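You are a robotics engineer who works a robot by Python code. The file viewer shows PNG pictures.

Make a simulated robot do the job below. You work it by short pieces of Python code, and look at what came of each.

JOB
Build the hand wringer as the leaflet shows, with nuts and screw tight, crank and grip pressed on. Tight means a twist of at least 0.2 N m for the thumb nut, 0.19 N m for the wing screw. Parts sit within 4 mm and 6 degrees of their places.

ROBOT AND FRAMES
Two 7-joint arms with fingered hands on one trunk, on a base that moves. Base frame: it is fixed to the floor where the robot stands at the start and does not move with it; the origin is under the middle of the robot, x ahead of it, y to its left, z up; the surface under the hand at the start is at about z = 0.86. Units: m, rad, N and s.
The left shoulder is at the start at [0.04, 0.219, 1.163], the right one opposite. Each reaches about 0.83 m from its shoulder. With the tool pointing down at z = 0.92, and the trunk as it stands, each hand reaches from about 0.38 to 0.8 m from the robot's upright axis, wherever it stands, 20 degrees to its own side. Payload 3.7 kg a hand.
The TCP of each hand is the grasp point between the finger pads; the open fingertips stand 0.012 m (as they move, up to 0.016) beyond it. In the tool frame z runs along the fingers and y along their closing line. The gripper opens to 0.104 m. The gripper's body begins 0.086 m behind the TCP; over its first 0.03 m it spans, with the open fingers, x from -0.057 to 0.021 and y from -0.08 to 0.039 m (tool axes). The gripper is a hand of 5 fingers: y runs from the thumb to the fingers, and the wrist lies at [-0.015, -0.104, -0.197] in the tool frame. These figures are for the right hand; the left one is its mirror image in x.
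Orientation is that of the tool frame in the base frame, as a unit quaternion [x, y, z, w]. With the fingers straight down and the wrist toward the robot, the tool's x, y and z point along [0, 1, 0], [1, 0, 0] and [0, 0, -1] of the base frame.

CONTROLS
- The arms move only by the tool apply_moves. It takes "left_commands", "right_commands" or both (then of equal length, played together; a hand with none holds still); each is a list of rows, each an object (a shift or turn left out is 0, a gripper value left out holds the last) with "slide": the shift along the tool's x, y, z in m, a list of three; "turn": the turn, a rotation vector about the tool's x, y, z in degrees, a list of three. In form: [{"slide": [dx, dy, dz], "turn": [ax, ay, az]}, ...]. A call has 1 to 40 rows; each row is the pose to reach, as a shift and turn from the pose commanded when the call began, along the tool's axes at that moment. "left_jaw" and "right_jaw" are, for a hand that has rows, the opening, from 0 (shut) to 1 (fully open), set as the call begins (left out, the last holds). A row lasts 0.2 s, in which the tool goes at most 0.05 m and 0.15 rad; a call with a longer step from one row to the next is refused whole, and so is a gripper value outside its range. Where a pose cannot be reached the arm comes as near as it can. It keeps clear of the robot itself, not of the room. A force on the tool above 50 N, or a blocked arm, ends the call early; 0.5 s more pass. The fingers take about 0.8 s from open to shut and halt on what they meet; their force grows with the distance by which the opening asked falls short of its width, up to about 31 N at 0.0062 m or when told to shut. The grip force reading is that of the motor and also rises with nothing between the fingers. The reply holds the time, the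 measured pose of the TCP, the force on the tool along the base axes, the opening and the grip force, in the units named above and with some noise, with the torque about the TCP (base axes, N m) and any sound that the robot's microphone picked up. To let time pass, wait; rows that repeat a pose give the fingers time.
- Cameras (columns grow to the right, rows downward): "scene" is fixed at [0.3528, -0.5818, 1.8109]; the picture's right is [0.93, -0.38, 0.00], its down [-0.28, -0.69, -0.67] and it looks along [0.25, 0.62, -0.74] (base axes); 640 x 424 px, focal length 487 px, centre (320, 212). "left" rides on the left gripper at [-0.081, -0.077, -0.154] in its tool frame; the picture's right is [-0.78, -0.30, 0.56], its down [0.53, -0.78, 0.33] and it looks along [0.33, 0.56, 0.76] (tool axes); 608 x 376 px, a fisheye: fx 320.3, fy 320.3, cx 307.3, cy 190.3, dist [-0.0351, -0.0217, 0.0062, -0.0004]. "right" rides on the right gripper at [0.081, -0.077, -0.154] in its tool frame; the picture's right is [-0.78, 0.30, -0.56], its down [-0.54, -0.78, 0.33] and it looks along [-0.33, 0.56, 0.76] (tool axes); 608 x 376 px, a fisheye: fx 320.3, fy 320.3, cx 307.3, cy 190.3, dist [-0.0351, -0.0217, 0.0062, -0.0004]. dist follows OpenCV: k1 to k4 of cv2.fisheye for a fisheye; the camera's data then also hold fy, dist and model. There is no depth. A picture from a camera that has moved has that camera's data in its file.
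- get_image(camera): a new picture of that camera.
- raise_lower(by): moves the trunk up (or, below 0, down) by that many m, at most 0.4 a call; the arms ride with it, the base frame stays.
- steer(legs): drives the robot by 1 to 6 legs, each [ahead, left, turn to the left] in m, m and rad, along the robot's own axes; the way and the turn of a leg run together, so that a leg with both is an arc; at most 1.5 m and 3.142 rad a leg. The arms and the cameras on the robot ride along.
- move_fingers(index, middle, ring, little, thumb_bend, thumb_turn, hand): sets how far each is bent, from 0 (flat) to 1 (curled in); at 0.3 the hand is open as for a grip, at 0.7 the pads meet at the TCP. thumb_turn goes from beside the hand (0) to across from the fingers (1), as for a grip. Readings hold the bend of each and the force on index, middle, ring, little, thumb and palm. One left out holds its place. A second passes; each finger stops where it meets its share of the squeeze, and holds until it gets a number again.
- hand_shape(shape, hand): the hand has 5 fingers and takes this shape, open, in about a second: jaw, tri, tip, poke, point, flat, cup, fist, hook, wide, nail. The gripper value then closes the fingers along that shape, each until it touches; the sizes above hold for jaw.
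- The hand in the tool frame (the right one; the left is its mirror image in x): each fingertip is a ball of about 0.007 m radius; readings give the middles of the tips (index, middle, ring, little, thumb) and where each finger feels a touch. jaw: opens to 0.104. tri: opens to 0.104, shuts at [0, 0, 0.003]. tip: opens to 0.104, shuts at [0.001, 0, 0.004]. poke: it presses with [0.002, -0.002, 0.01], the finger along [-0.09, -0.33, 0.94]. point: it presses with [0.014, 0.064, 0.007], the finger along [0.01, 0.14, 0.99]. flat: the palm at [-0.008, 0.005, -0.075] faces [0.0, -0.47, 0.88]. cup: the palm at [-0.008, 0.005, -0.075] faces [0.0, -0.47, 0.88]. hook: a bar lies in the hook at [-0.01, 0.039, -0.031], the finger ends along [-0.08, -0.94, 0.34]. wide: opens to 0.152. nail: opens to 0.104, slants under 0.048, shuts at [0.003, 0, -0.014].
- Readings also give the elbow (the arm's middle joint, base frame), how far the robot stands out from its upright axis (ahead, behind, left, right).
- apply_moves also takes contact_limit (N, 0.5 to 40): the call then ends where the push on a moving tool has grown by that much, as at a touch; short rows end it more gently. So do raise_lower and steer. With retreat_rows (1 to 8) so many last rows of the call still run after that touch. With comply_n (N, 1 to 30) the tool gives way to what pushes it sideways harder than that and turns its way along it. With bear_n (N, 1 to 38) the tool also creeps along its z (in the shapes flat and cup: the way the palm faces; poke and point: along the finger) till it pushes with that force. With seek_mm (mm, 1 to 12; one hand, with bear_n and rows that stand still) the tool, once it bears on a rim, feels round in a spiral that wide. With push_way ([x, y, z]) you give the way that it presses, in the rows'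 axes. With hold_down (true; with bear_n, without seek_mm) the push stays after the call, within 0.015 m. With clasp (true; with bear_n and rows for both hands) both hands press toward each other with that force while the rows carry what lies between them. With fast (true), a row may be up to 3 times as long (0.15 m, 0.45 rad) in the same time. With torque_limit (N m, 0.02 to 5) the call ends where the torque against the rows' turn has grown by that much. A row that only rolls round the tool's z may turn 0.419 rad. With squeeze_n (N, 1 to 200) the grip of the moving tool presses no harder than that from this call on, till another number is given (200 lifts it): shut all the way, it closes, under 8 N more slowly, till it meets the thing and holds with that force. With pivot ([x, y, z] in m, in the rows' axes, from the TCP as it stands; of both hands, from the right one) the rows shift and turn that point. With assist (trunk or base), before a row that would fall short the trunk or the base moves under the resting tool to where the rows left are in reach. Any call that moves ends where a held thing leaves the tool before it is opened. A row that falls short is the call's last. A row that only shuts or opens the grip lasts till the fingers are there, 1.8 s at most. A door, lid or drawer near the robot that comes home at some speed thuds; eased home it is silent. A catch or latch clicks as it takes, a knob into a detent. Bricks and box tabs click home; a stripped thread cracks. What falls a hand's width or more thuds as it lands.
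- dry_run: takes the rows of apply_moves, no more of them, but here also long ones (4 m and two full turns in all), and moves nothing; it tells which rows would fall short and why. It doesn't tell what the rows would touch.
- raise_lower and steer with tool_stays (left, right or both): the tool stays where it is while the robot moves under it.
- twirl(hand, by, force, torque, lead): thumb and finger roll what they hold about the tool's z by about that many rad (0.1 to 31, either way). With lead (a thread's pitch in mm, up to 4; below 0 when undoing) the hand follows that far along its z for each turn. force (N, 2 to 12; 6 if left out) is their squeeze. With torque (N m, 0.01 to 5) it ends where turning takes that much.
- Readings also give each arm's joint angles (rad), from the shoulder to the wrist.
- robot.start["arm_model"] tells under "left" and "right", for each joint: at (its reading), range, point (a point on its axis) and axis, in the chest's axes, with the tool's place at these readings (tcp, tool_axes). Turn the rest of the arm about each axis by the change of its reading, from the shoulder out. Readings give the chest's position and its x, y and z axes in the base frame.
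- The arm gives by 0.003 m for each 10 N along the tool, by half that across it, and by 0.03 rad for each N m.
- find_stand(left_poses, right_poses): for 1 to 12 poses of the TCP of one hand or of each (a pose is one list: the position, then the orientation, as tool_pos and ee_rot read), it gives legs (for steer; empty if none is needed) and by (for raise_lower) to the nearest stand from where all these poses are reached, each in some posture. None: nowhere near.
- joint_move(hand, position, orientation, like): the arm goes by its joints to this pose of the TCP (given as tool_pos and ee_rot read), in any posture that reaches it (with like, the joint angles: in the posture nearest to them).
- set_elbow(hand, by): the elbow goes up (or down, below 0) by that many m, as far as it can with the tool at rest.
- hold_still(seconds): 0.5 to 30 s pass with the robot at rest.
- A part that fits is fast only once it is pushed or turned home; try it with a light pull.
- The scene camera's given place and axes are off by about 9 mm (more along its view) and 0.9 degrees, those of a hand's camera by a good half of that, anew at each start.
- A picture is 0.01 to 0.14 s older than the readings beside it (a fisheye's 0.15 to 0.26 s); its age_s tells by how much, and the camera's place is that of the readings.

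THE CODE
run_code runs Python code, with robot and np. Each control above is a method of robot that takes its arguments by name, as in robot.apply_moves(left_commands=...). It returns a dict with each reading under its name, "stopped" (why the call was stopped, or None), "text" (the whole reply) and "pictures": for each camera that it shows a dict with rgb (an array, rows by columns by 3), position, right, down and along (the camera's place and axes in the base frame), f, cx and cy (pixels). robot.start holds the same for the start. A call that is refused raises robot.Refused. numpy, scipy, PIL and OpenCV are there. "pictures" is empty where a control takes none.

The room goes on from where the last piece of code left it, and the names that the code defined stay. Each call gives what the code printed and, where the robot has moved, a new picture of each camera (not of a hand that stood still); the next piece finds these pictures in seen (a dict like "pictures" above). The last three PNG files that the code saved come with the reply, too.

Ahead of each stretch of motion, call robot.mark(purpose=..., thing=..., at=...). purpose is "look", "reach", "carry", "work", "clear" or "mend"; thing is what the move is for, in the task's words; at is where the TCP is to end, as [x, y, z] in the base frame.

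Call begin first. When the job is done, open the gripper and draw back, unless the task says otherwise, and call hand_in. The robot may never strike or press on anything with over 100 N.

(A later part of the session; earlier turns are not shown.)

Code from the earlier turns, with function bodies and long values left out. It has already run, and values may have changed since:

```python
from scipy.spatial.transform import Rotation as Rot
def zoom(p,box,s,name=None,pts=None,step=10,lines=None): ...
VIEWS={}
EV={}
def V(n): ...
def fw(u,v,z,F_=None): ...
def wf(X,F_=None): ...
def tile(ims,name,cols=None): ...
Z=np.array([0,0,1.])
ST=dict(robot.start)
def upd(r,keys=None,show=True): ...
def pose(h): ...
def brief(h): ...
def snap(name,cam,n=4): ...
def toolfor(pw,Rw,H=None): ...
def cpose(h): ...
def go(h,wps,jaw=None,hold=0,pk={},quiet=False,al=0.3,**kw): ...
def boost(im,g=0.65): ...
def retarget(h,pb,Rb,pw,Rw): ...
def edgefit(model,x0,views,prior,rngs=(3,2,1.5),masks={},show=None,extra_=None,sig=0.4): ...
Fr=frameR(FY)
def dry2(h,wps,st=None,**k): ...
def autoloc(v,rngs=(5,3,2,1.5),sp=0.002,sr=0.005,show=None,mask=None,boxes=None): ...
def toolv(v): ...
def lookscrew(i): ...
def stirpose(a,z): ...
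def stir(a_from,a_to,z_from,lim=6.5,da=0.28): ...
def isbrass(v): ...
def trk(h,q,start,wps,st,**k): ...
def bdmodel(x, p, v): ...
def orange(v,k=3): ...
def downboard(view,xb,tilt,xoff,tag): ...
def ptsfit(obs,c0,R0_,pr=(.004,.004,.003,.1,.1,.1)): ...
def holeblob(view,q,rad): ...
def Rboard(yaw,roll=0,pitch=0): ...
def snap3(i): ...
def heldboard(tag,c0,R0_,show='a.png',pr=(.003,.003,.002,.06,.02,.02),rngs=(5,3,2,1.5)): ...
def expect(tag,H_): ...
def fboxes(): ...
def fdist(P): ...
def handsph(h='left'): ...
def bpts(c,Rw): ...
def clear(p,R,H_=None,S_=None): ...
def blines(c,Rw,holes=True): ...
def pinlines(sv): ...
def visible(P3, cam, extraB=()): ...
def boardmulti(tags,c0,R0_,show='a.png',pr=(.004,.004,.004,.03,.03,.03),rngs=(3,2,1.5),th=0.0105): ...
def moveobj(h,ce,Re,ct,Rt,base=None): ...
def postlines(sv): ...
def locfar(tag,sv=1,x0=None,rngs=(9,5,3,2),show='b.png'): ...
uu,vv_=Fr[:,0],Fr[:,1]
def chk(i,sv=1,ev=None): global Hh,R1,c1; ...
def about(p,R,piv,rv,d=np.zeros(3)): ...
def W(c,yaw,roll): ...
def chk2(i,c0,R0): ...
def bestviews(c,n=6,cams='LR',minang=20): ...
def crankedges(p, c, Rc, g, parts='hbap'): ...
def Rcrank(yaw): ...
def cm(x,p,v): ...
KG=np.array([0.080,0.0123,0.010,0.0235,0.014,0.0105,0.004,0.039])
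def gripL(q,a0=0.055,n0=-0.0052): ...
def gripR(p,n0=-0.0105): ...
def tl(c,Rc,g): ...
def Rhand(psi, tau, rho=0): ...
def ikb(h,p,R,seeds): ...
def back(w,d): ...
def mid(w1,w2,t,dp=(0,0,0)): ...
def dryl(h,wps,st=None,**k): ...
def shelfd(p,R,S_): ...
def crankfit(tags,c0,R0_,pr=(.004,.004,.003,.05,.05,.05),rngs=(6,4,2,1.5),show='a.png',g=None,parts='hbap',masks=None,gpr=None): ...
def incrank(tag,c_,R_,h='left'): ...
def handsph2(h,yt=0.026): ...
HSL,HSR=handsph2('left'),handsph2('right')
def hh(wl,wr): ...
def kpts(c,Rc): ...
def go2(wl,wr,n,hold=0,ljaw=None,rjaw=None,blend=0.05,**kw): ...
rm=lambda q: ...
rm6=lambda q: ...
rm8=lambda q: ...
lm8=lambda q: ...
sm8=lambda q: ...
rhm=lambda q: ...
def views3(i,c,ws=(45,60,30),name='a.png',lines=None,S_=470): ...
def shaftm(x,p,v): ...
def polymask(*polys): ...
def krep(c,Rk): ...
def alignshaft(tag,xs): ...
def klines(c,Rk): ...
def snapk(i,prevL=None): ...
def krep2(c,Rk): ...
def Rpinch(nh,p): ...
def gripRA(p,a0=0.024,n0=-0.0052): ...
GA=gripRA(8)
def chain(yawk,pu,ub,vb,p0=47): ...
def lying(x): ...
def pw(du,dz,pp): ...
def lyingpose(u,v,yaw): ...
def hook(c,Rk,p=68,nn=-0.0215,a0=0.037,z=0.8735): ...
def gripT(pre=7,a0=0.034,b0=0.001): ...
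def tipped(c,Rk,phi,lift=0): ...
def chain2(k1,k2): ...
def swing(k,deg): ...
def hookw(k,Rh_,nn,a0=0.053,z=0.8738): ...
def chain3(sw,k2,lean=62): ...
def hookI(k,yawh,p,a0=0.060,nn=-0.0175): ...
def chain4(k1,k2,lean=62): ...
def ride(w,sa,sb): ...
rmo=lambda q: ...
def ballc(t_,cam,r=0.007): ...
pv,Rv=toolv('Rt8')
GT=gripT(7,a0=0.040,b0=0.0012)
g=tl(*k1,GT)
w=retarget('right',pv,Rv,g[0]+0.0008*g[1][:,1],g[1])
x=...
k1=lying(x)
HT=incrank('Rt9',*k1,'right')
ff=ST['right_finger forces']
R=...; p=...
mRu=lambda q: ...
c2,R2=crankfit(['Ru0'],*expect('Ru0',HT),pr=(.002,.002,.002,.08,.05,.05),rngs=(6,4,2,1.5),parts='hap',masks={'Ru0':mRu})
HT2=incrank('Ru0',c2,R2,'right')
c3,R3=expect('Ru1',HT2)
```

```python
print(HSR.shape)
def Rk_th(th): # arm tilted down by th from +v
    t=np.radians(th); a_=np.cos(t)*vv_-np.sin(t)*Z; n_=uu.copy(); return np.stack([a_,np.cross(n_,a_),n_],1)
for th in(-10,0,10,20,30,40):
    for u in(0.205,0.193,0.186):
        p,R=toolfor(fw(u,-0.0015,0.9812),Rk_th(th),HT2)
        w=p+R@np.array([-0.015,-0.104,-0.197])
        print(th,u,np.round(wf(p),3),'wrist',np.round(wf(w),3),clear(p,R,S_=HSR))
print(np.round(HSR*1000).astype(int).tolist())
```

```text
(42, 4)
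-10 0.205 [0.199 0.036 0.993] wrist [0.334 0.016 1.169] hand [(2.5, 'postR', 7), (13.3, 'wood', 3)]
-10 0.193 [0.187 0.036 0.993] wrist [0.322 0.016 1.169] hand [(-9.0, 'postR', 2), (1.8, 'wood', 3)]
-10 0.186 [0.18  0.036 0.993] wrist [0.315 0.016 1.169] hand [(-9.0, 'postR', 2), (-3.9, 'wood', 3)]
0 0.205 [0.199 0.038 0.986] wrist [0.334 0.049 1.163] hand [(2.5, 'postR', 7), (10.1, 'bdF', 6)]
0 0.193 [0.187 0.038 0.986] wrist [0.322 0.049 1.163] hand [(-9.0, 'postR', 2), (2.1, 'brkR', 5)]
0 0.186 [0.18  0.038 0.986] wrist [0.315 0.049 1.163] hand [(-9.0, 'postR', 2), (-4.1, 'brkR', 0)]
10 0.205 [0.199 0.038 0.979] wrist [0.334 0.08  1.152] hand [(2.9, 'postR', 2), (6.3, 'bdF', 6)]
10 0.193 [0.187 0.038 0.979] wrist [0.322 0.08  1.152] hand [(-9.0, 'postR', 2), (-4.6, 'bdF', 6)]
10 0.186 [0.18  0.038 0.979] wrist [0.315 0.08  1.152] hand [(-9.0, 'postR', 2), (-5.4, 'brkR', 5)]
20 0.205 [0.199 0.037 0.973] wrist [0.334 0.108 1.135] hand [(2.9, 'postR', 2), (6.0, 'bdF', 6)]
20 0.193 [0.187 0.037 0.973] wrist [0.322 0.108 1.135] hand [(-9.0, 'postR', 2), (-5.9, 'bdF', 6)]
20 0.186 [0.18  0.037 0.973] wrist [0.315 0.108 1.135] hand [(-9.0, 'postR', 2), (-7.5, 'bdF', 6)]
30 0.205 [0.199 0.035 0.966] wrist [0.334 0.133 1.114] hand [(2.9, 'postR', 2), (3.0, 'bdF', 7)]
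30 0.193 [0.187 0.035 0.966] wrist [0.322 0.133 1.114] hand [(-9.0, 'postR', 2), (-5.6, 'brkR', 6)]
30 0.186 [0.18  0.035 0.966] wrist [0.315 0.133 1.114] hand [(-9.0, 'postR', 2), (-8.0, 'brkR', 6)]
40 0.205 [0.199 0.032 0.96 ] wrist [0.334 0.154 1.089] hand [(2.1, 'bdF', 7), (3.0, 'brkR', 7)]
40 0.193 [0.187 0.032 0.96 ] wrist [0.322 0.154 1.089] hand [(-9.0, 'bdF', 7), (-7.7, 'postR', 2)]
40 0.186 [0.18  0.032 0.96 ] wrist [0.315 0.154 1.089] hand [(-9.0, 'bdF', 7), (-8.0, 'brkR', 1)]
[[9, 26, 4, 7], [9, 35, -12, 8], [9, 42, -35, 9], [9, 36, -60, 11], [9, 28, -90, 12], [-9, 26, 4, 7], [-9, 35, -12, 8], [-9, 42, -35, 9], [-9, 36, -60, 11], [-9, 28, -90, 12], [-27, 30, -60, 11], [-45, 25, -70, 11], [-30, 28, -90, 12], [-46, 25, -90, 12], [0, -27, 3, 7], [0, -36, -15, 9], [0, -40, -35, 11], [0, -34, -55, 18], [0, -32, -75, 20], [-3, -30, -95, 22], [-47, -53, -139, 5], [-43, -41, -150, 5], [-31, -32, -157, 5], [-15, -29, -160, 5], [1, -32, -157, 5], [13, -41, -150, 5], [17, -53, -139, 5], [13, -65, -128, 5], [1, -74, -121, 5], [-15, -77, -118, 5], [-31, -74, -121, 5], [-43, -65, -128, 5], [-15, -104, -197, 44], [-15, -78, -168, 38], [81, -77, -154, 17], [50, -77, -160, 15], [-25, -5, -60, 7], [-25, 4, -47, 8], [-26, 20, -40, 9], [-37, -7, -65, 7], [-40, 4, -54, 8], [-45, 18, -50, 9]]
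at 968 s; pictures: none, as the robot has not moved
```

```python
k2=lyingpose(0.305,-0.085,-35)
tips=np.array(ST['right_fingertips']); print(np.round(tips*1000,1).tolist()); print({k:v for k,v in ST.items() if k.startswith('right') and ('bend' in k or 'touch' in k)})
bias=np.array([-0.004,0.0053,0.0012])
def tgt(c,Rk,H_):
    p,R=toolfor(c,Rk,H_); return p-bias,R
for phi in(55,58,62):
    kc=tipped(*k2,phi,0.0); p,R=tgt(*kc,HT2); pa=p+bias
    print(phi,np.round(wf(pa),4),'tips z',np.round((pa+tips@R.T)[:,2]-0.862,4),clear(pa,R,S_=HSR),'tool z',np.round(Fr.T@R[:,2],2))
    print('  low HSR',np.round(np.sort((pa+HSR[:,:3]@R.T)[:,2]-HSR[:,3]-0.862)[:8]*1000,1))
tA=tgt(*tipped(*k2,58,0.009),HT2)
st=cpose('right'); m=mid(st,tA,0.5,(0,0,0.008))
print(dryl('right',[m,tA],vmax=0.02,wmax=0.09))
ku=tipped(*k2,90); rg=tl(*ku,GA); print(wf(ku[0]),np.round(Fr.T@ku[1],2))
print(dryl('right',[m,tA,(rg[0]+0.05*Z,rg[1]),rg]))
```

```text
[[8.1, 11.4, 3.6], [-8.5, 9.9, 4.2], [-24.8, -5.3, -64.5], [-36.8, -5.6, -68.9], [-0.1, -11.9, 2.7]]
{'right_bend': [0.68, 0.68, 1.0, 1.0, 0.66, 1.0], 'right_touch': [[0.0087, 0.0074, 0.0032], [-0.008, 0.0063, 0.003], None, None, [-0.0003, -0.0064, 0.0032]]}
55 [ 0.3048 -0.0363  0.885 ] tips z [0.0126 0.0128 0.0715 0.0745 0.0295] hand [(53.3, 'postR', 34), (53.5, 'shaft', 4)] tool z [ 0.59 -0.39 -0.71]
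  low HSR [-5.5 -5.  -1.6 -1.1  8.6  9.1 27.3 28.5]
58 [ 0.3038 -0.0356  0.8847] tips z [0.0121 0.0123 0.0689 0.0717 0.0298] hand [(43.9, 'postR', 34), (48.4, 'shaft', 24)] tool z [ 0.62 -0.41 -0.67]
  low HSR [-6.6 -6.1 -3.6 -3.1  5.5  6.  24.7 24.7]
62 [ 0.3024 -0.0346  0.8842] tips z [0.0113 0.0116 0.0652 0.0677 0.03  ] hand [(31.9, 'postR', 34), (39.4, 'shaft', 24)] tool z [ 0.66 -0.44 -0.61]
  low HSR [-8.  -7.4 -6.3 -5.7  1.3  1.9 19.3 19.9]
(15, 'every row is in reach')
[ 0.2757 -0.0641  0.8855] [[ 0.57 -0.82  0.02]
 [ 0.82  0.57  0.03]
 [-0.03 -0.    1.  ]]
(19, 'every row is in reach')
at 968 s; pictures: scene
```

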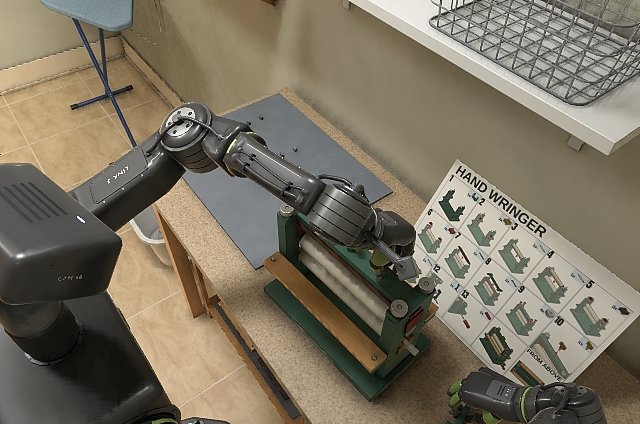

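```python
tA=tgt(*tipped(*k2,58,0.009),HT2); m=mid(cpose('right'),tA,0.5,(0,0,0.008))
robot.mark(purpose='mend',thing='crank (stand it upright for a new grip)',at=tA[0].tolist())
r=go('right',[m,tA],hold=3,pk=dict(vmax=0.02,wmax=0.09),al=0)
snapk('u2','Lt8')
c3,R3=expect('Ru2',HT2); print(wf(c3), np.round(Fr.T@R3,2))
views3('u2',c3+0.04*R3[:,0],ws=(70,150,50),lines=klines(c3,R3))
```

```text
>> left_mean force: [0.02, 0.39, 0.11] | right_mean force: [-0.05, -0.12, -1.07] | right_touch: [[0.0077, 0.006, 0.0024], [-0.0092, 0.0052, 0.004], -, -, [0.0004, -0.0063, 0.0035]] | right joints allow a turn about the tool's z of: [0.175, -1.222]
right t 971.9 p [0.6934, -0.4086, 0.8929] F [-0.5, 0.1, -1.1] M [-0.01, -0.02, 0.0] w 0.0091 ff [5.6, 6.1, 0.1, 0.1, 11.1, 0.0] q [1.827, 0.787, -2.168, 1.438, -1.395, 1.374, 2.641]
  err mm [-1.1  0.2  0.4] deg [ 0.34 -0.03 -0.02]
Traceback (most recent call last):
  File "code368", line 4, in <module>
    snapk('u2','Lt8')
    ~~~~~^^^^^^^^^^^^
  File "code339", line 11, in snapk
    snap('L'+i,'left'); snap('R'+i,'right'); snap('S'+i,'scene',6); EV['S'+i]=EV['Sf1'].copy(); EV['R'+i]=EV['Rs9'].copy(); EV['L'+i]=EV[prevL or 'Ls9'].copy()
    ~~~~^^^^^^^^^^^^^^
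  File "code19", line 4, in snap
    addview(name,avg(cam,n),cam); VIEWS[name]['tool']={h:pose(h) for h in['left','right']}; VIEWS[name]['tips']={h:tips(h) for h in['left','right']}
                                                                                                                   ~~~~^^^
TypeError: 'numpy.ndarray' object is not callable
at 972 s; pictures: scene, right
```

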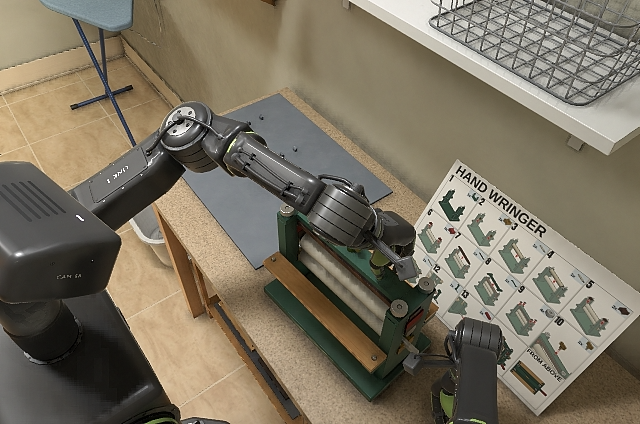

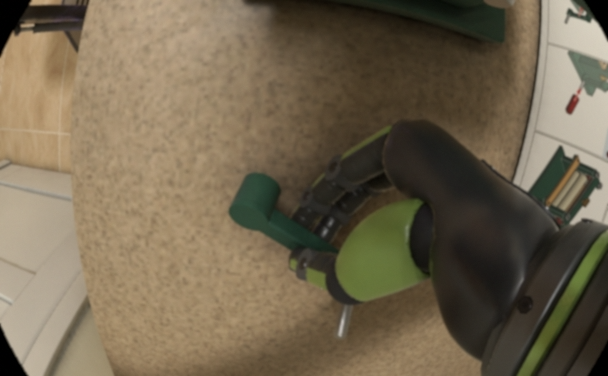

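```python
print(VIEWS['Ru1']['tips']['right'])
def tips(h):
    p,R=pose(h); return p+np.array(ST[h+'_fingertips'])@R.T
print(tips('right'))
snapk('u2','Lt8')
c3,R3=expect('Ru2',HT2); print(wf(c3), np.round(Fr.T@R3,2))
views3('u2',c3+0.04*R3[:,0],ws=(70,110,50),lines=klines(c3,R3))
```

```text
[[ 0.7245 -0.3762  0.89  ]
 [ 0.7396 -0.3693  0.8888]
 [ 0.7668 -0.3807  0.9547]
 [ 0.7778 -0.3755  0.9587]
 [ 0.743  -0.3924  0.8879]]
[[ 0.6865 -0.4026  0.8827]
 [ 0.703  -0.4073  0.8824]
 [ 0.7292 -0.3705  0.9396]
 [ 0.7414 -0.3712  0.9422]
 [ 0.6914 -0.4184  0.8999]]
Ru2 n 2 EV mm [-2.4  5.3 -0.1] deg [0.01 0.02 0.02] med px 0.03
Lu2 n 41 EV mm [-1.  -1.9 -0.9] deg [ 0.33  0.24 -0.  ] med px 0.29
[ 0.2867 -0.0712  0.8943] [[ 0.57 -0.68  0.45]
 [ 0.82  0.5  -0.28]
 [-0.03  0.53  0.84]]
at 972 s; pictures: a.png
```

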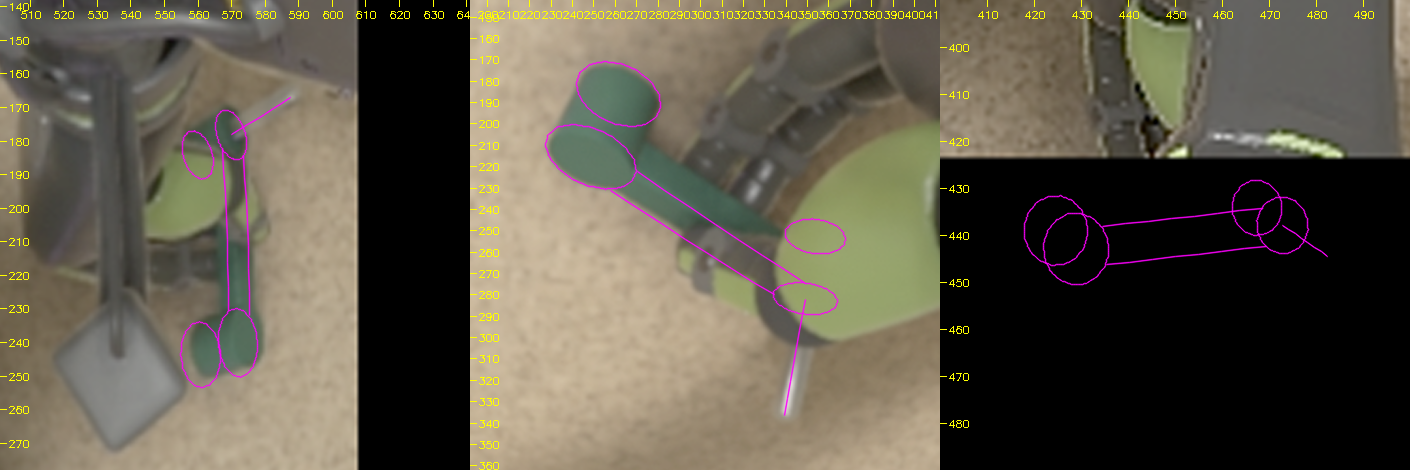

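```python
p,R=cpose('right'); tB=(p-0.013*Z,R)
robot.mark(purpose='mend',thing='crank (stand it upright for a new grip)',at=(p-0.008*Z).tolist())
r=go('right',[tB],hold=2,pk=dict(n=10,ease=False),al=0,contact_limit=1.5)
print(np.round(tips('right')[:,2]-0.862,4))
snap3('u3') if False else None
snap('Ru3','right'); snap('Lu3','left'); snap('Su3','scene',1); EV['Ru3']=EV['Ru2'].copy(); EV['Lu3']=EV['Lu2'].copy(); EV['Su3']=EV['Sf1'].copy()
c3,R3=expect('Ru3',HT2); print(wf(c3), np.round(Fr.T@R3,2))
views3('u3',c3+0.04*R3[:,0],ws=(70,110,50),lines=klines(c3,R3))
```

```text
STOPPED: stopped in row 8 (right hand): the force on the tool changed by as much as was asked; the commanded pose now lies on the row's line, as far along as the tool got
  >> right_touch: [[0.0081, 0.0061, 0.0034], [-0.0089, 0.005, 0.0035], -, -, [-0.0002, -0.0071, 0.0029]] | right joints allow a turn about the tool's z of: [0.175, -1.222] | stopped in row 8 (right hand): the force on the tool changed by as much as was asked; the commanded pose now lies on the row's line, as far along as the tool got
right t 974.0 p [0.693, -0.408, 0.8837] F [1.1, 0.2, -0.3] M [0.01, -0.01, -0.02] w 0.009 ff [5.8, 6.3, 0.1, 0.1, 11.6, 0.0] q [1.812, 0.785, -2.169, 1.433, -1.4, 1.36, 2.641]
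  err mm [-1.5  0.8  4.2] deg [ 0.33 -0.09  0.13]
[0.0115 0.0112 0.0684 0.071  0.0287]
[ 0.2887 -0.0707  0.887 ] [[ 0.57 -0.68  0.45]
 [ 0.82  0.5  -0.28]
 [-0.03  0.53  0.85]]
at 974 s; pictures: scene, right, a.png
```

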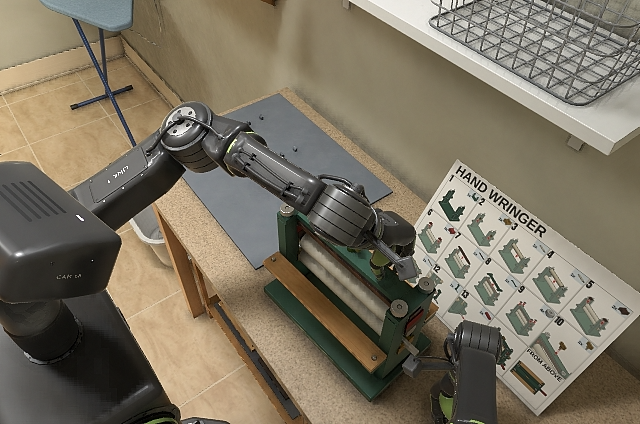

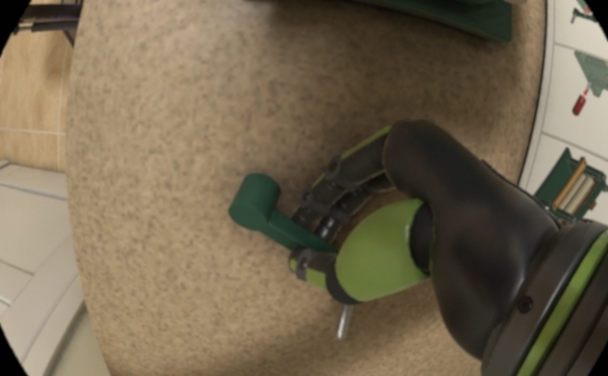

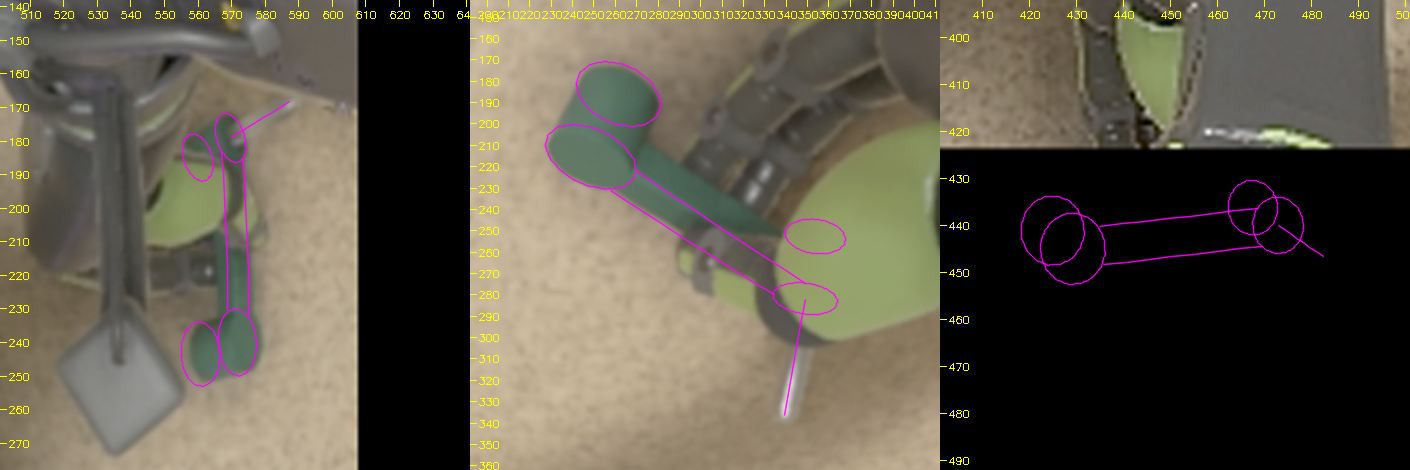

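```python
p,R=cpose('right'); hy=R[:,1]*[1,1,0]; hy/=np.linalg.norm(hy)
w1=(p+0.014*hy+0.0015*Z,R); w2=(p+0.027*hy+0.008*Z,R)
print(clear(w2[0]+bias,R,S_=HSR), dryl('right',[w1,w2],n=12))
robot.mark(purpose='mend',thing='crank (stand it upright for a new grip)',at=w2[0].tolist())
r=go('right',[w1,w2],jaw=0.155,hold=3,pk=dict(n=12,blend=0.005),al=0,contact_limit=6)
print(r.get('text')[-300:])
snap('Ru4','right'); snap('Lu4','left'); snap('Su4','scene',1); EV['Ru4']=EV['Ru2'].copy(); EV['Lu4']=EV['Lu2'].copy(); EV['Su4']=EV['Sf1'].copy()
views3('u4',ku[0]+0.04*ku[1][:,0],ws=(70,130,50),lines=klines(*ku))
```

```text
hand [(18.0, 'postR', 34), (27.2, 'nutsR', 32)] (12, 'every row is in reach')
  >> left_mean force: [0.21, 0.46, -0.11] | right_mean force: [-0.11, 0.17, -0.11] | right joints allow a turn about the tool's z of: [0.175, -1.047]
right t 977.2 p [0.6987, -0.3811, 0.8927] F [-0.4, -0.1, -0.1] M [0.03, -0.02, -0.02] w 0.0172 ff [0.0, 0.0, 0.0, 0.0, 0.1, 0.0] q [1.806, 0.721, -2.145, 1.398, -1.375, 1.381, 2.667]
  err mm [0.5 0.4 1. ] deg [ 0.    0.06 -0.15]
t the tool's z of: [0.175, -1.047]
trunk travel left (down, up): [-0.394, 0.077]
robot x, y, heading: [0.1519, -0.1815, 0.267]
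stands out: [0.583, 0.347, 0.277, 0.495]
chest position: [0.1552, -0.1828, 1.1571]
chest axes: [[0.9631, 0.2692, -0.0027], [-0.2692, 0.9631, 0.0019], [0.0031, -0.0011, 1.0]]
at 977 s; pictures: scene, right, a.png
```

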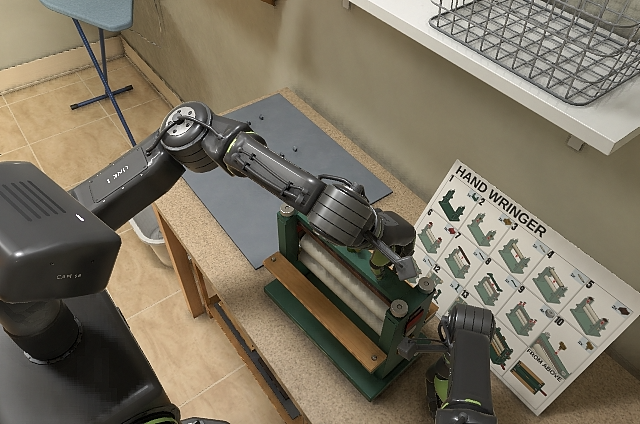

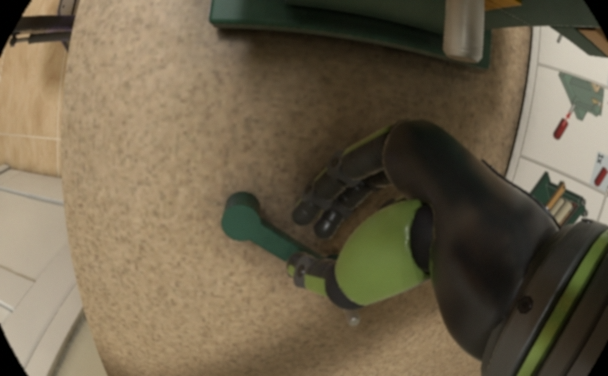

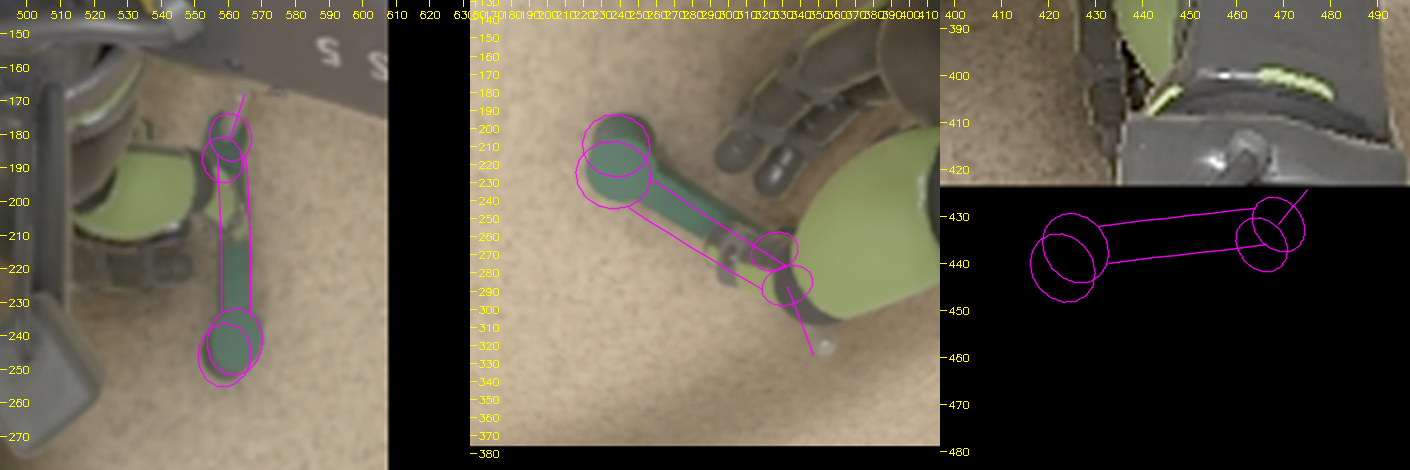

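```python
autoloc('Ru4',rngs=(5,3,2,1.5),mask=rhm,sp=0.004,sr=0.005)
a_=ku[1][:,0]*[1,1,0]; a_/=np.linalg.norm(a_); Ru=np.stack([a_,np.cross(Z,a_),Z],1)
cu,Ru_=crankfit(['Ru4'],np.r_[ku[0][:2],0.8855]+0.002*hy,Ru,pr=(.005,.005,.0005,.003,.003,.06),rngs=(8,5,3,2),parts='ha',masks={'Ru4':lambda q:q[:,0]<288},show='b.png') if False else (None,None)
```

```text
Ru4 n 7 EV mm [-0. -0. -0.] deg [-0.  0.  0.] med px 0.85
at 977 s; pictures: none, as the robot has not moved
```

```python
EV['Ru4']=EV['Ru2'].copy()
a_=ku[1][:,0]*[1,1,0]; a_/=np.linalg.norm(a_); Ru=np.stack([a_,np.cross(Z,a_),Z],1); cu=np.r_[ku[0][:2],0.8855]+0.002*hy
b2=np.array([-0.0024,0.0053,0.0])
rg=tl(cu,Ru,GA); rg=(rg[0]-b2,rg[1]); pg=(rg[0]+0.027*Z,rg[1])
st=cpose('right'); m=mid(st,pg,0.4,(0,0,0.010))
print(wf(st[0]),wf(pg[0]),dryl('right',[m,pg],vmax=0.02,wmax=0.11))
robot.mark(purpose='reach',thing='crank',at=rg[0].tolist())
r=go('right',[m,pg],jaw=0.3,hold=3,pk=dict(vmax=0.02,wmax=0.11),al=0)
snap('Ru5','right'); snap('Lu5','left'); snap('Su5','scene',1); EV['Ru5']=EV['Ru2'].copy(); EV['Lu5']=EV['Lu2'].copy(); EV['Su5']=EV['Sf1'].copy()
views3('u5',cu+0.04*Ru[:,0],ws=(70,110,50),lines=klines(cu,Ru))
```

```text
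[ 0.2855 -0.0211  0.8917] [ 0.2932 -0.0433  0.9109] (10, 'every row is in reach')
  >> left_mean force: [0.17, -0.26, 0.15] | right_mean force: [0.12, 0.12, 0.31] | right joints allow a turn about the tool's z of: [0.349, -5.76]
right t 980.8 p [0.6806, -0.3958, 0.9108] F [-0.5, -0.2, 0.0] M [0.0, -0.04, -0.02] w 0.0326 ff [0.0, 0.0, 0.1, 0.0, 0.0, 0.0] q [1.785, 1.386, -1.965, 1.815, -1.237, 0.806, 2.337]
  err mm [ 0.8  0.2 -0.1] deg [-0.56  0.32 -0.05]
at 981 s; pictures: scene, right, a.png
```

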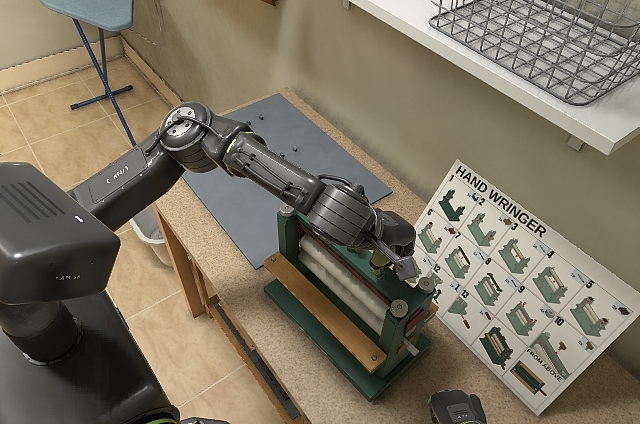

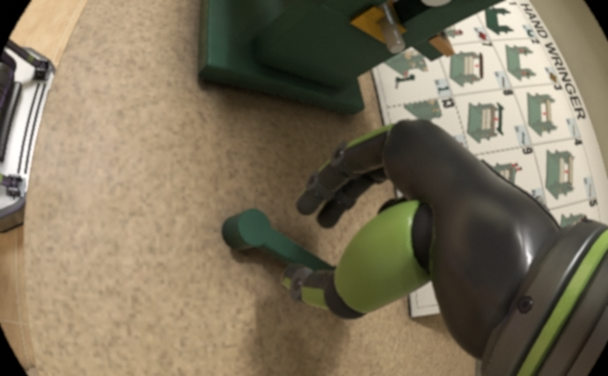

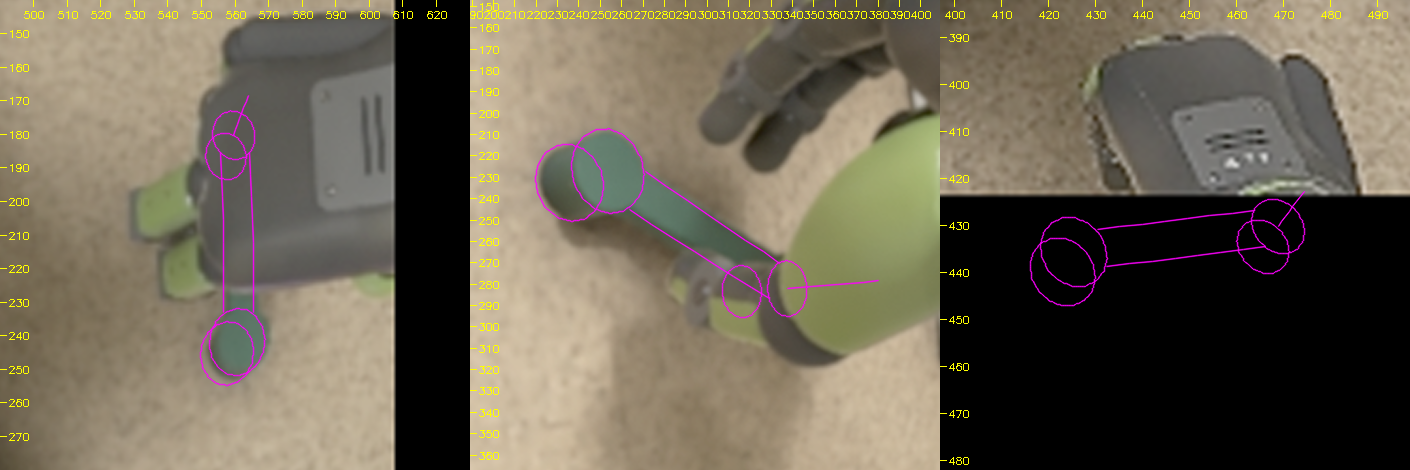

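```python
autoloc('Ru5',rngs=(5,3,2,1.5),mask=rhm,sp=0.004,sr=0.005)
cu2,Ru2_=crankfit(['Ru5'],cu,Ru,pr=(.004,.004,.002,.003,.003,.05),rngs=(5,3,2),parts='ha',masks={'Ru5':lambda q:(q[:,0]<288)|((q[:,1]<258)&(q[:,0]<325))},show='b.png')
print(wf(cu),wf(cu2),np.round(Fr.T@Ru2_,3))
pv,Rv=toolv('Ru5'); print('tool view-read',np.round((pv-pose('right')[0])*1000,1))
Hh=incrank('Ru5',cu2,Ru2_,'right')
```

```text
Ru5 n 27 EV mm [-3.8 -0.6  2.6] deg [-0.02 -0.09 -0.04] med px 0.17
n {'Ru5': 17} med res px 0.33
[ 0.274  -0.0631  0.8855] [ 0.2737 -0.0615  0.8818] [[ 0.535 -0.845  0.   ]
 [ 0.845  0.535 -0.   ]
 [-0.     0.     1.   ]]
tool view-read [-2.5 -0.9  3.4]
tips in crank [[18.4, 15.4, 26.6], [35.2, 14.3, 30.0], [23.5, -30.7, 30.1]]
at 981 s; pictures: b.png
```

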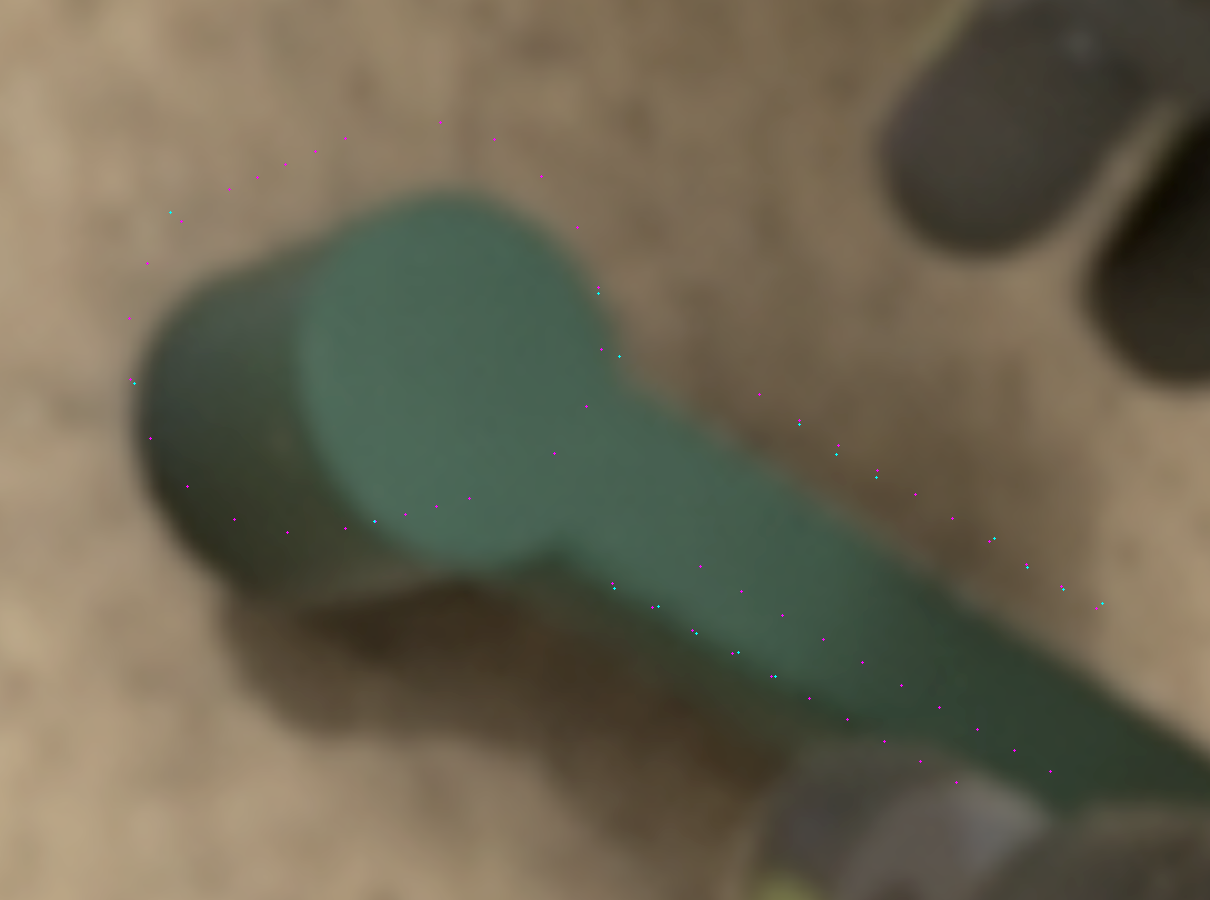

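```python
EV['Ru5']=EV['Ru2'].copy(); print(EV['Ru5']*1000)
cu2,Ru2_=crankfit(['Ru5'],cu,Ru,pr=(.004,.004,.0015,.003,.003,.05),rngs=(3,2,1.5),parts='ha',masks={'Ru5':lambda q:(q[:,0]<288)|((q[:,1]<258)&(q[:,0]<325))},show='b.png')
print(wf(cu),wf(cu2),np.round(Fr.T@Ru2_,3))
pv,Rv=toolv('Ru5'); print('tool view-read',np.round((pv-pose('right')[0])*1000,1))
Hh=incrank('Ru5',cu2,Ru2_,'right')
pv3,Rv3=toolv('Ru3'); c3,R3=expect('Ru3',HT2)
for C_,r_ in((c3,0.0125),(c3+0.08*R3[:,0],0.01)): print('foot z',(C_-0.0235*R3[:,2])[2]-r_*np.hypot(R3[0,2],R3[1,2]))
print(np.round((pv3-VIEWS['Ru3']['tool']['right'][0])*1000,1))
```

```text
[-2.4244  5.2929 -0.0854  0.2253  0.3147  0.3768]
n {'Ru5': 34} med res px 0.35
[ 0.274  -0.0631  0.8855] [ 0.2736 -0.0605  0.8824] [[ 0.557 -0.83  -0.001]
 [ 0.83   0.557  0.001]
 [-0.    -0.001  1.   ]]
tool view-read [-1.5  5.2  0.4]
tips in crank [[16.6, 21.3, 23.1], [33.5, 20.6, 26.5], [23.0, -24.6, 26.5]]
foot z 0.8605041535562689
foot z 0.8591864970206419
[-0.7  3.9 -0.5]
at 981 s; pictures: b.png
```

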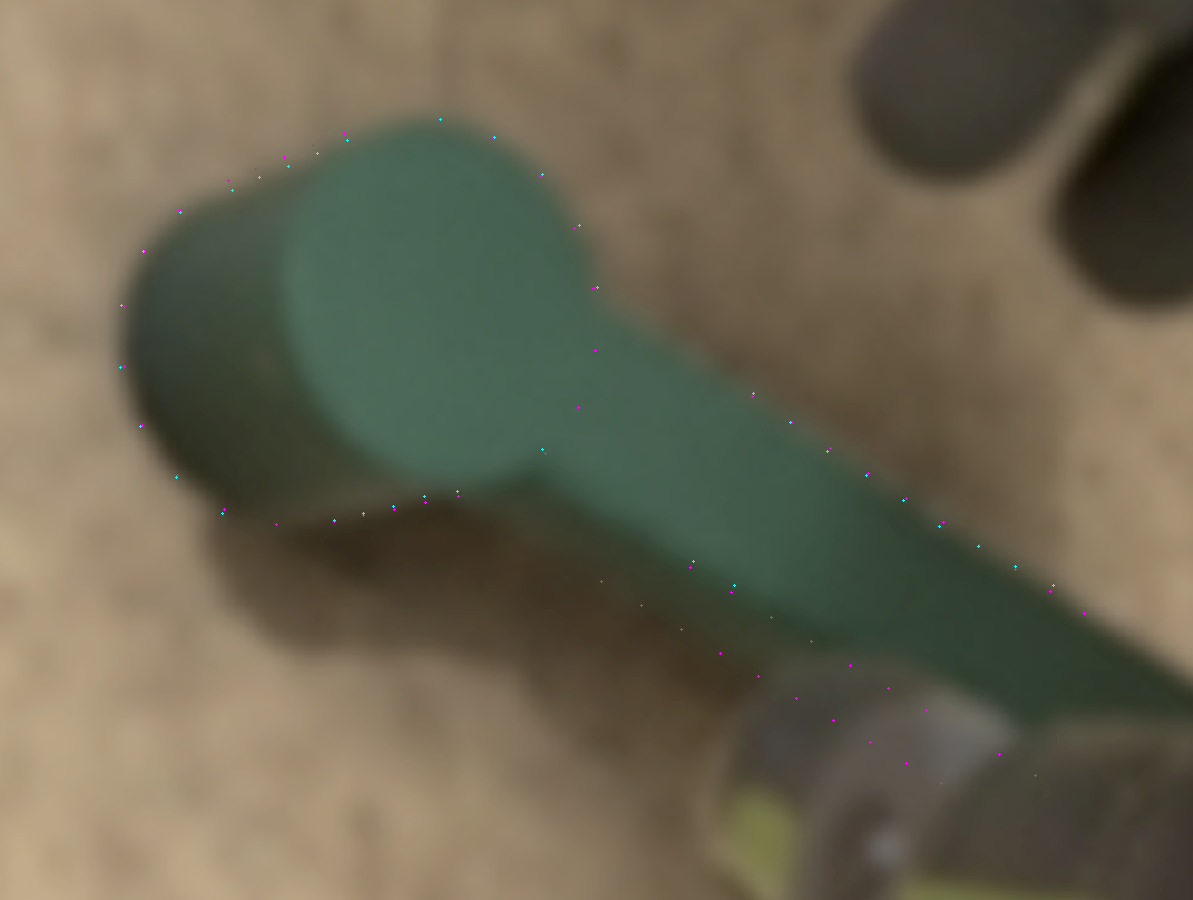

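```python
cu3=cu2.copy(); cu3[2]=0.883
GA2=gripRA(8,a0=0.0252,n0=-0.0055)
rg=tl(cu3,Ru2_,GA2)
pm,Rm=pose('right'); D=Rv@Rm.T
rgc=(pm+D.T@(rg[0]-pv),D.T@rg[1])
print(np.round((rgc[0]-pm)*1000,1),np.round(np.degrees(Rot.from_matrix(rgc[1]@Rm.T).as_rotvec()),2))
robot.mark(purpose='reach',thing='crank',at=rgc[0].tolist())
r=go('right',[(rgc[0]+0.015*Z,rgc[1]),rgc],jaw=0.24,hold=3,pk=dict(n=7,blend=0.006),al=0,contact_limit=2.5)
snap('Ru6','right'); EV['Ru6']=EV['Ru2'].copy()
cu4,Ru4_=crankfit(['Ru6'],cu2,Ru2_,pr=(.003,.003,.0015,.003,.003,.03),rngs=(3,2,1.5),parts='ha',masks={'Ru6':lambda q:(q[:,0]<286)},show='b.png')
print(wf(cu4)); Hh=incrank('Ru6',cu4,Ru4_,'right'); _=incrank('Ru6',cu3,Ru2_,'right')
```

```text
[  1.9   1.2 -30.2] [ 0.49 -0.42  1.29]
  >> left_mean force: [0.01, 0.06, -0.38] | right_mean force: [-0.04, 0.04, 0.1] | right joints allow a turn about the tool's z of: [0.349, -5.585]
right t 983.0 p [0.6821, -0.3946, 0.8817] F [0.1, 0.1, -0.1] M [0.02, -0.02, 0.0] w 0.0241 ff [0.1, 0.0, 0.1, 0.0, 0.0, 0.0] q [1.709, 1.361, -1.981, 1.782, -1.208, 0.726, 2.257]
  err mm [-0.4 -0.   1.1] deg [-0.16  0.04 -0.11]
n {'Ru6': 17} med res px 0.17
[ 0.2736 -0.0578  0.8769]
tips in crank [[15.1, 18.6, -2.0], [33.1, 19.7, 0.4], [23.7, -20.9, 0.3]]
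tips in crank [[17.2, 20.1, -8.0], [35.3, 21.2, -5.6], [25.8, -19.4, -5.8]]
at 983 s; pictures: scene, right, b.png
```

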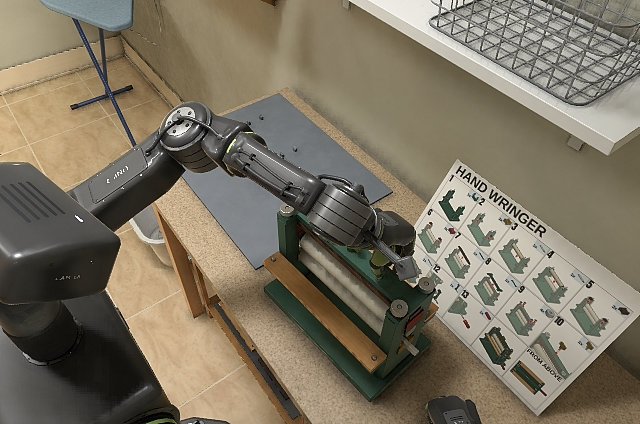

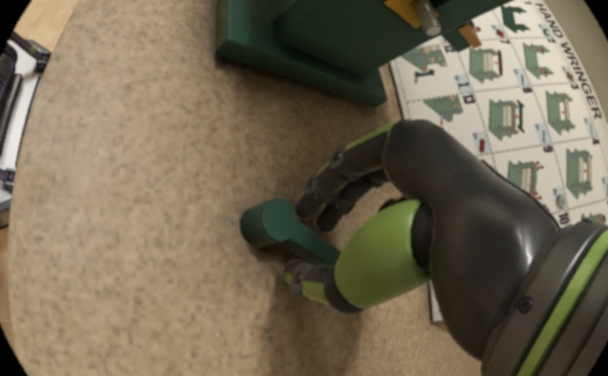

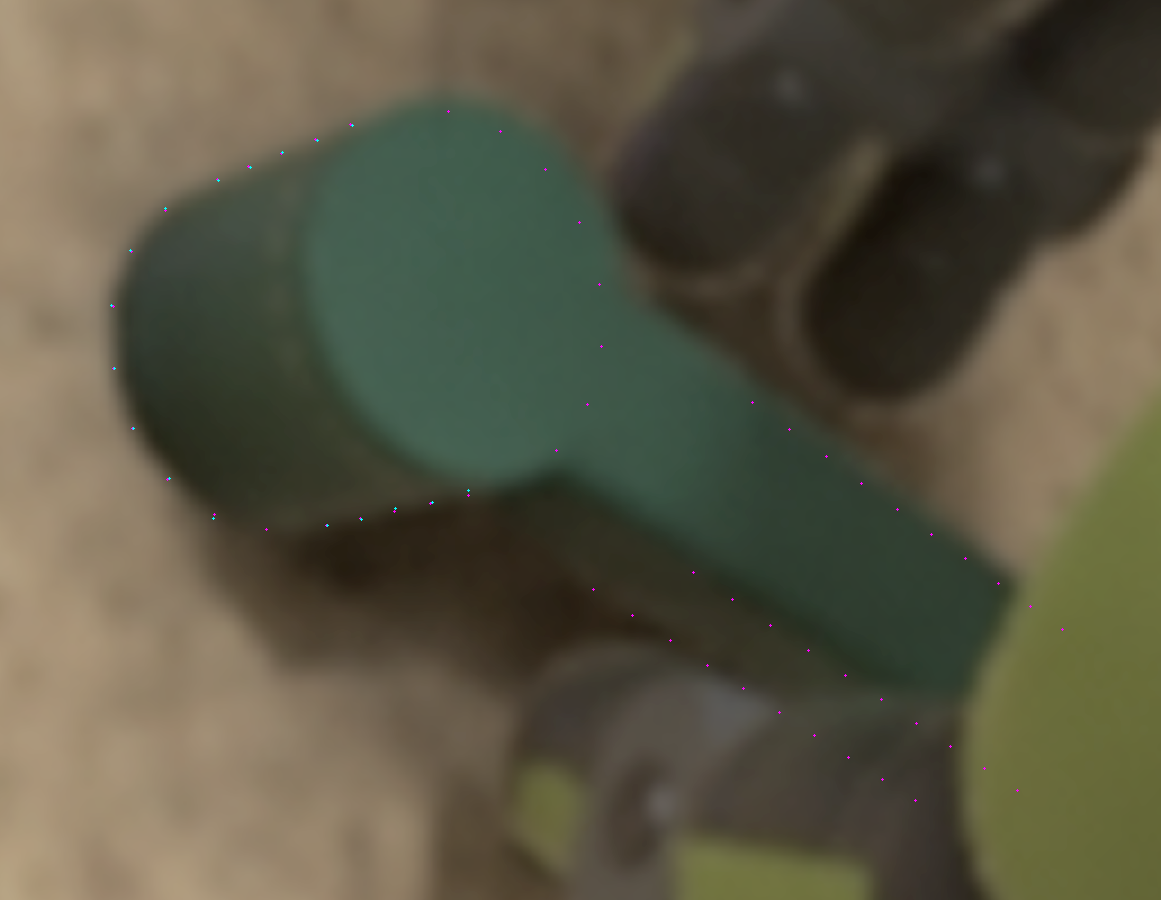

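```python
p,R=cpose('right')
robot.mark(purpose='reach',thing='crank',at=p.tolist())
r=go('right',[(p,R)],jaw=0.0,hold=7,pk=dict(n=1),al=0,squeeze_n=14)
print(np.round(np.array(ST['right_fingertips'])[[0,1,4]]*1000,1).tolist())
snap('Ru7','right'); EV['Ru7']=EV['Ru2'].copy()
_=incrank('Ru7',cu3,Ru2_,'right')
vv=dict(V('Ru7')); vv['rgb']=boost(vv['rgb'],0.6); tile([zoom(vv,(220,160,380,320),5,lines=klines(cu3,Ru2_))],'a.png')
```

```text
>> left_mean force: [0.15, 0.01, 0.03] | right_mean force: [0.16, -0.07, 0.32] | right_touch: [[0.0087, 0.0071, 0.0037], [-0.009, 0.0077, 0.0038], -, -, [0.0001, -0.0068, 0.0034]] | right joints allow a turn about the tool's z of: [0.349, -5.585]
right t 985.4 p [0.6823, -0.3947, 0.8818] F [0.8, 0.7, -0.6] M [0.02, -0.01, -0.03] w 0.0074 ff [6.0, 7.4, 0.1, 0.0, 13.4, 0.0] q [1.709, 1.361, -1.981, 1.782, -1.21, 0.726, 2.257]
  err mm [-0.2 -0.1  1.2] deg [-0.15  0.04 -0.22]
[[8.3, 12.1, 4.0], [-8.7, 11.5, 3.9], [-0.1, -11.6, 2.0]]
tips in crank [[17.9, 12.5, -7.6], [34.7, 11.9, -5.1], [25.9, -11.2, -4.3]]
at 985 s; pictures: scene, right, a.png
```

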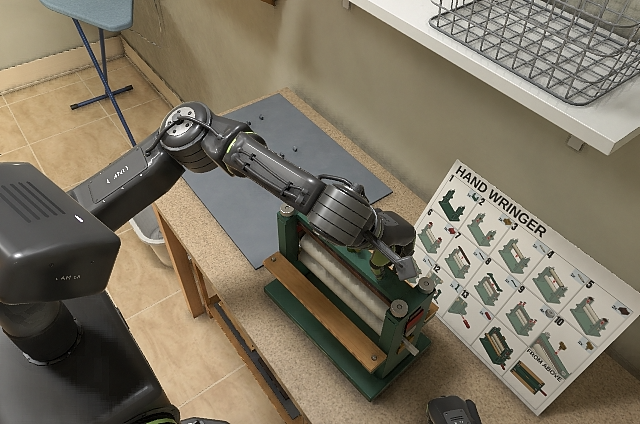

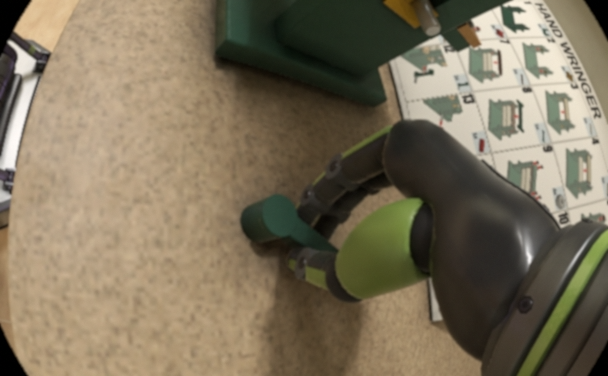

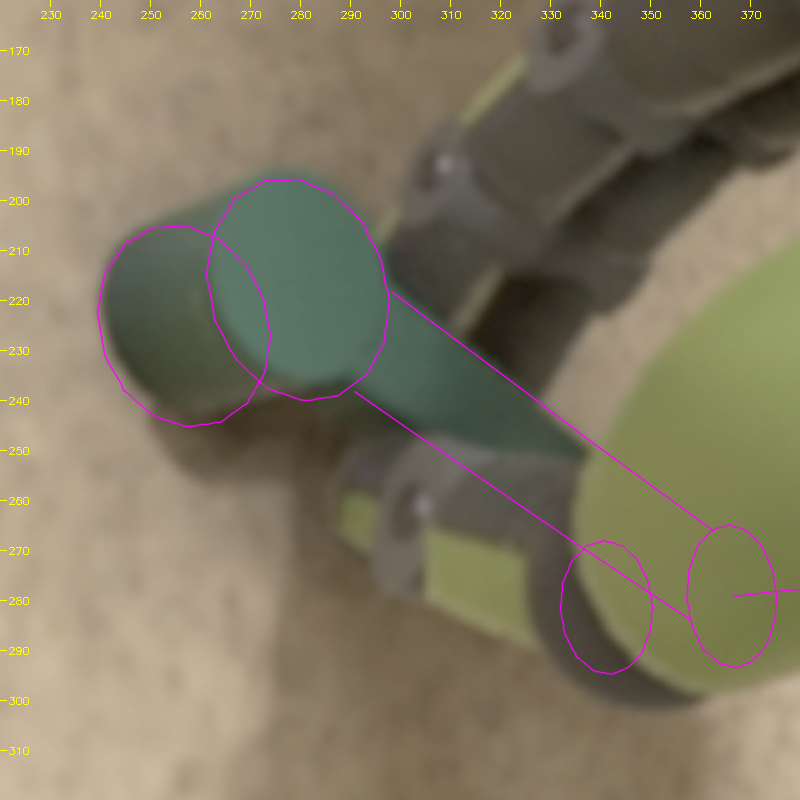

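```python
p,R=cpose('right'); w=(p+0.03*Z-0.006*vv_,R)
robot.mark(purpose='carry',thing='crank',at=w[0].tolist())
r=go('right',[w],hold=2,pk=dict(n=4),al=0)
snap('Ru8','right'); EV['Ru8']=EV['Ru2'].copy()
pv7,Rv7=toolv('Ru7'); HA=dict(p=Rv7.T@(cu3-pv7),R=Rv7.T@Ru2_)
c3,R3=expect('Ru8',HA)
c4,R4=crankfit(['Ru8'],c3,R3,pr=(.002,.002,.0005,.04,.04,.04),rngs=(4,3,2,1.5),parts='ha',masks={'Ru8':lambda q:(q[:,0]<290)|((q[:,1]<246)&(q[:,0]<335))},show='b.png')
print(np.round((c4-c3)*1000,1),np.round(np.degrees(Rot.from_matrix(R3.T@R4).as_rotvec()),1)); _=incrank('Ru8',c4,R4,'right')
```

```text
>> left_mean force: [-0.02, -0.23, 0.11] | right_mean force: [0.01, 0.26, -0.99] | right_touch: [[0.0086, 0.0067, 0.0038], [-0.0078, 0.0071, 0.0038], -, -, [-0.0014, -0.007, 0.0034]] | right joints allow a turn about the tool's z of: [0.349, -5.76]
right t 986.6 p [0.6777, -0.3967, 0.9105] F [0.6, -0.2, -0.6] M [0.05, 0.0, -0.01] w 0.0074 ff [5.8, 7.6, 0.0, 0.0, 13.4, 0.1] q [1.763, 1.4, -1.941, 1.824, -1.227, 0.812, 2.306]
  err mm [ 0.8 -0.2 -0.1] deg [-0.15  0.04 -0.22]
n {'Ru8': 21} med res px 0.29
[-0.3  2.   0.1] [-1.8  0.6 -2.9]
tips in crank [[18.2, 11.8, -7.1], [35.0, 11.9, -4.5], [27.4, -11.6, -4.5]]
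at 987 s; pictures: scene, right, b.png
```

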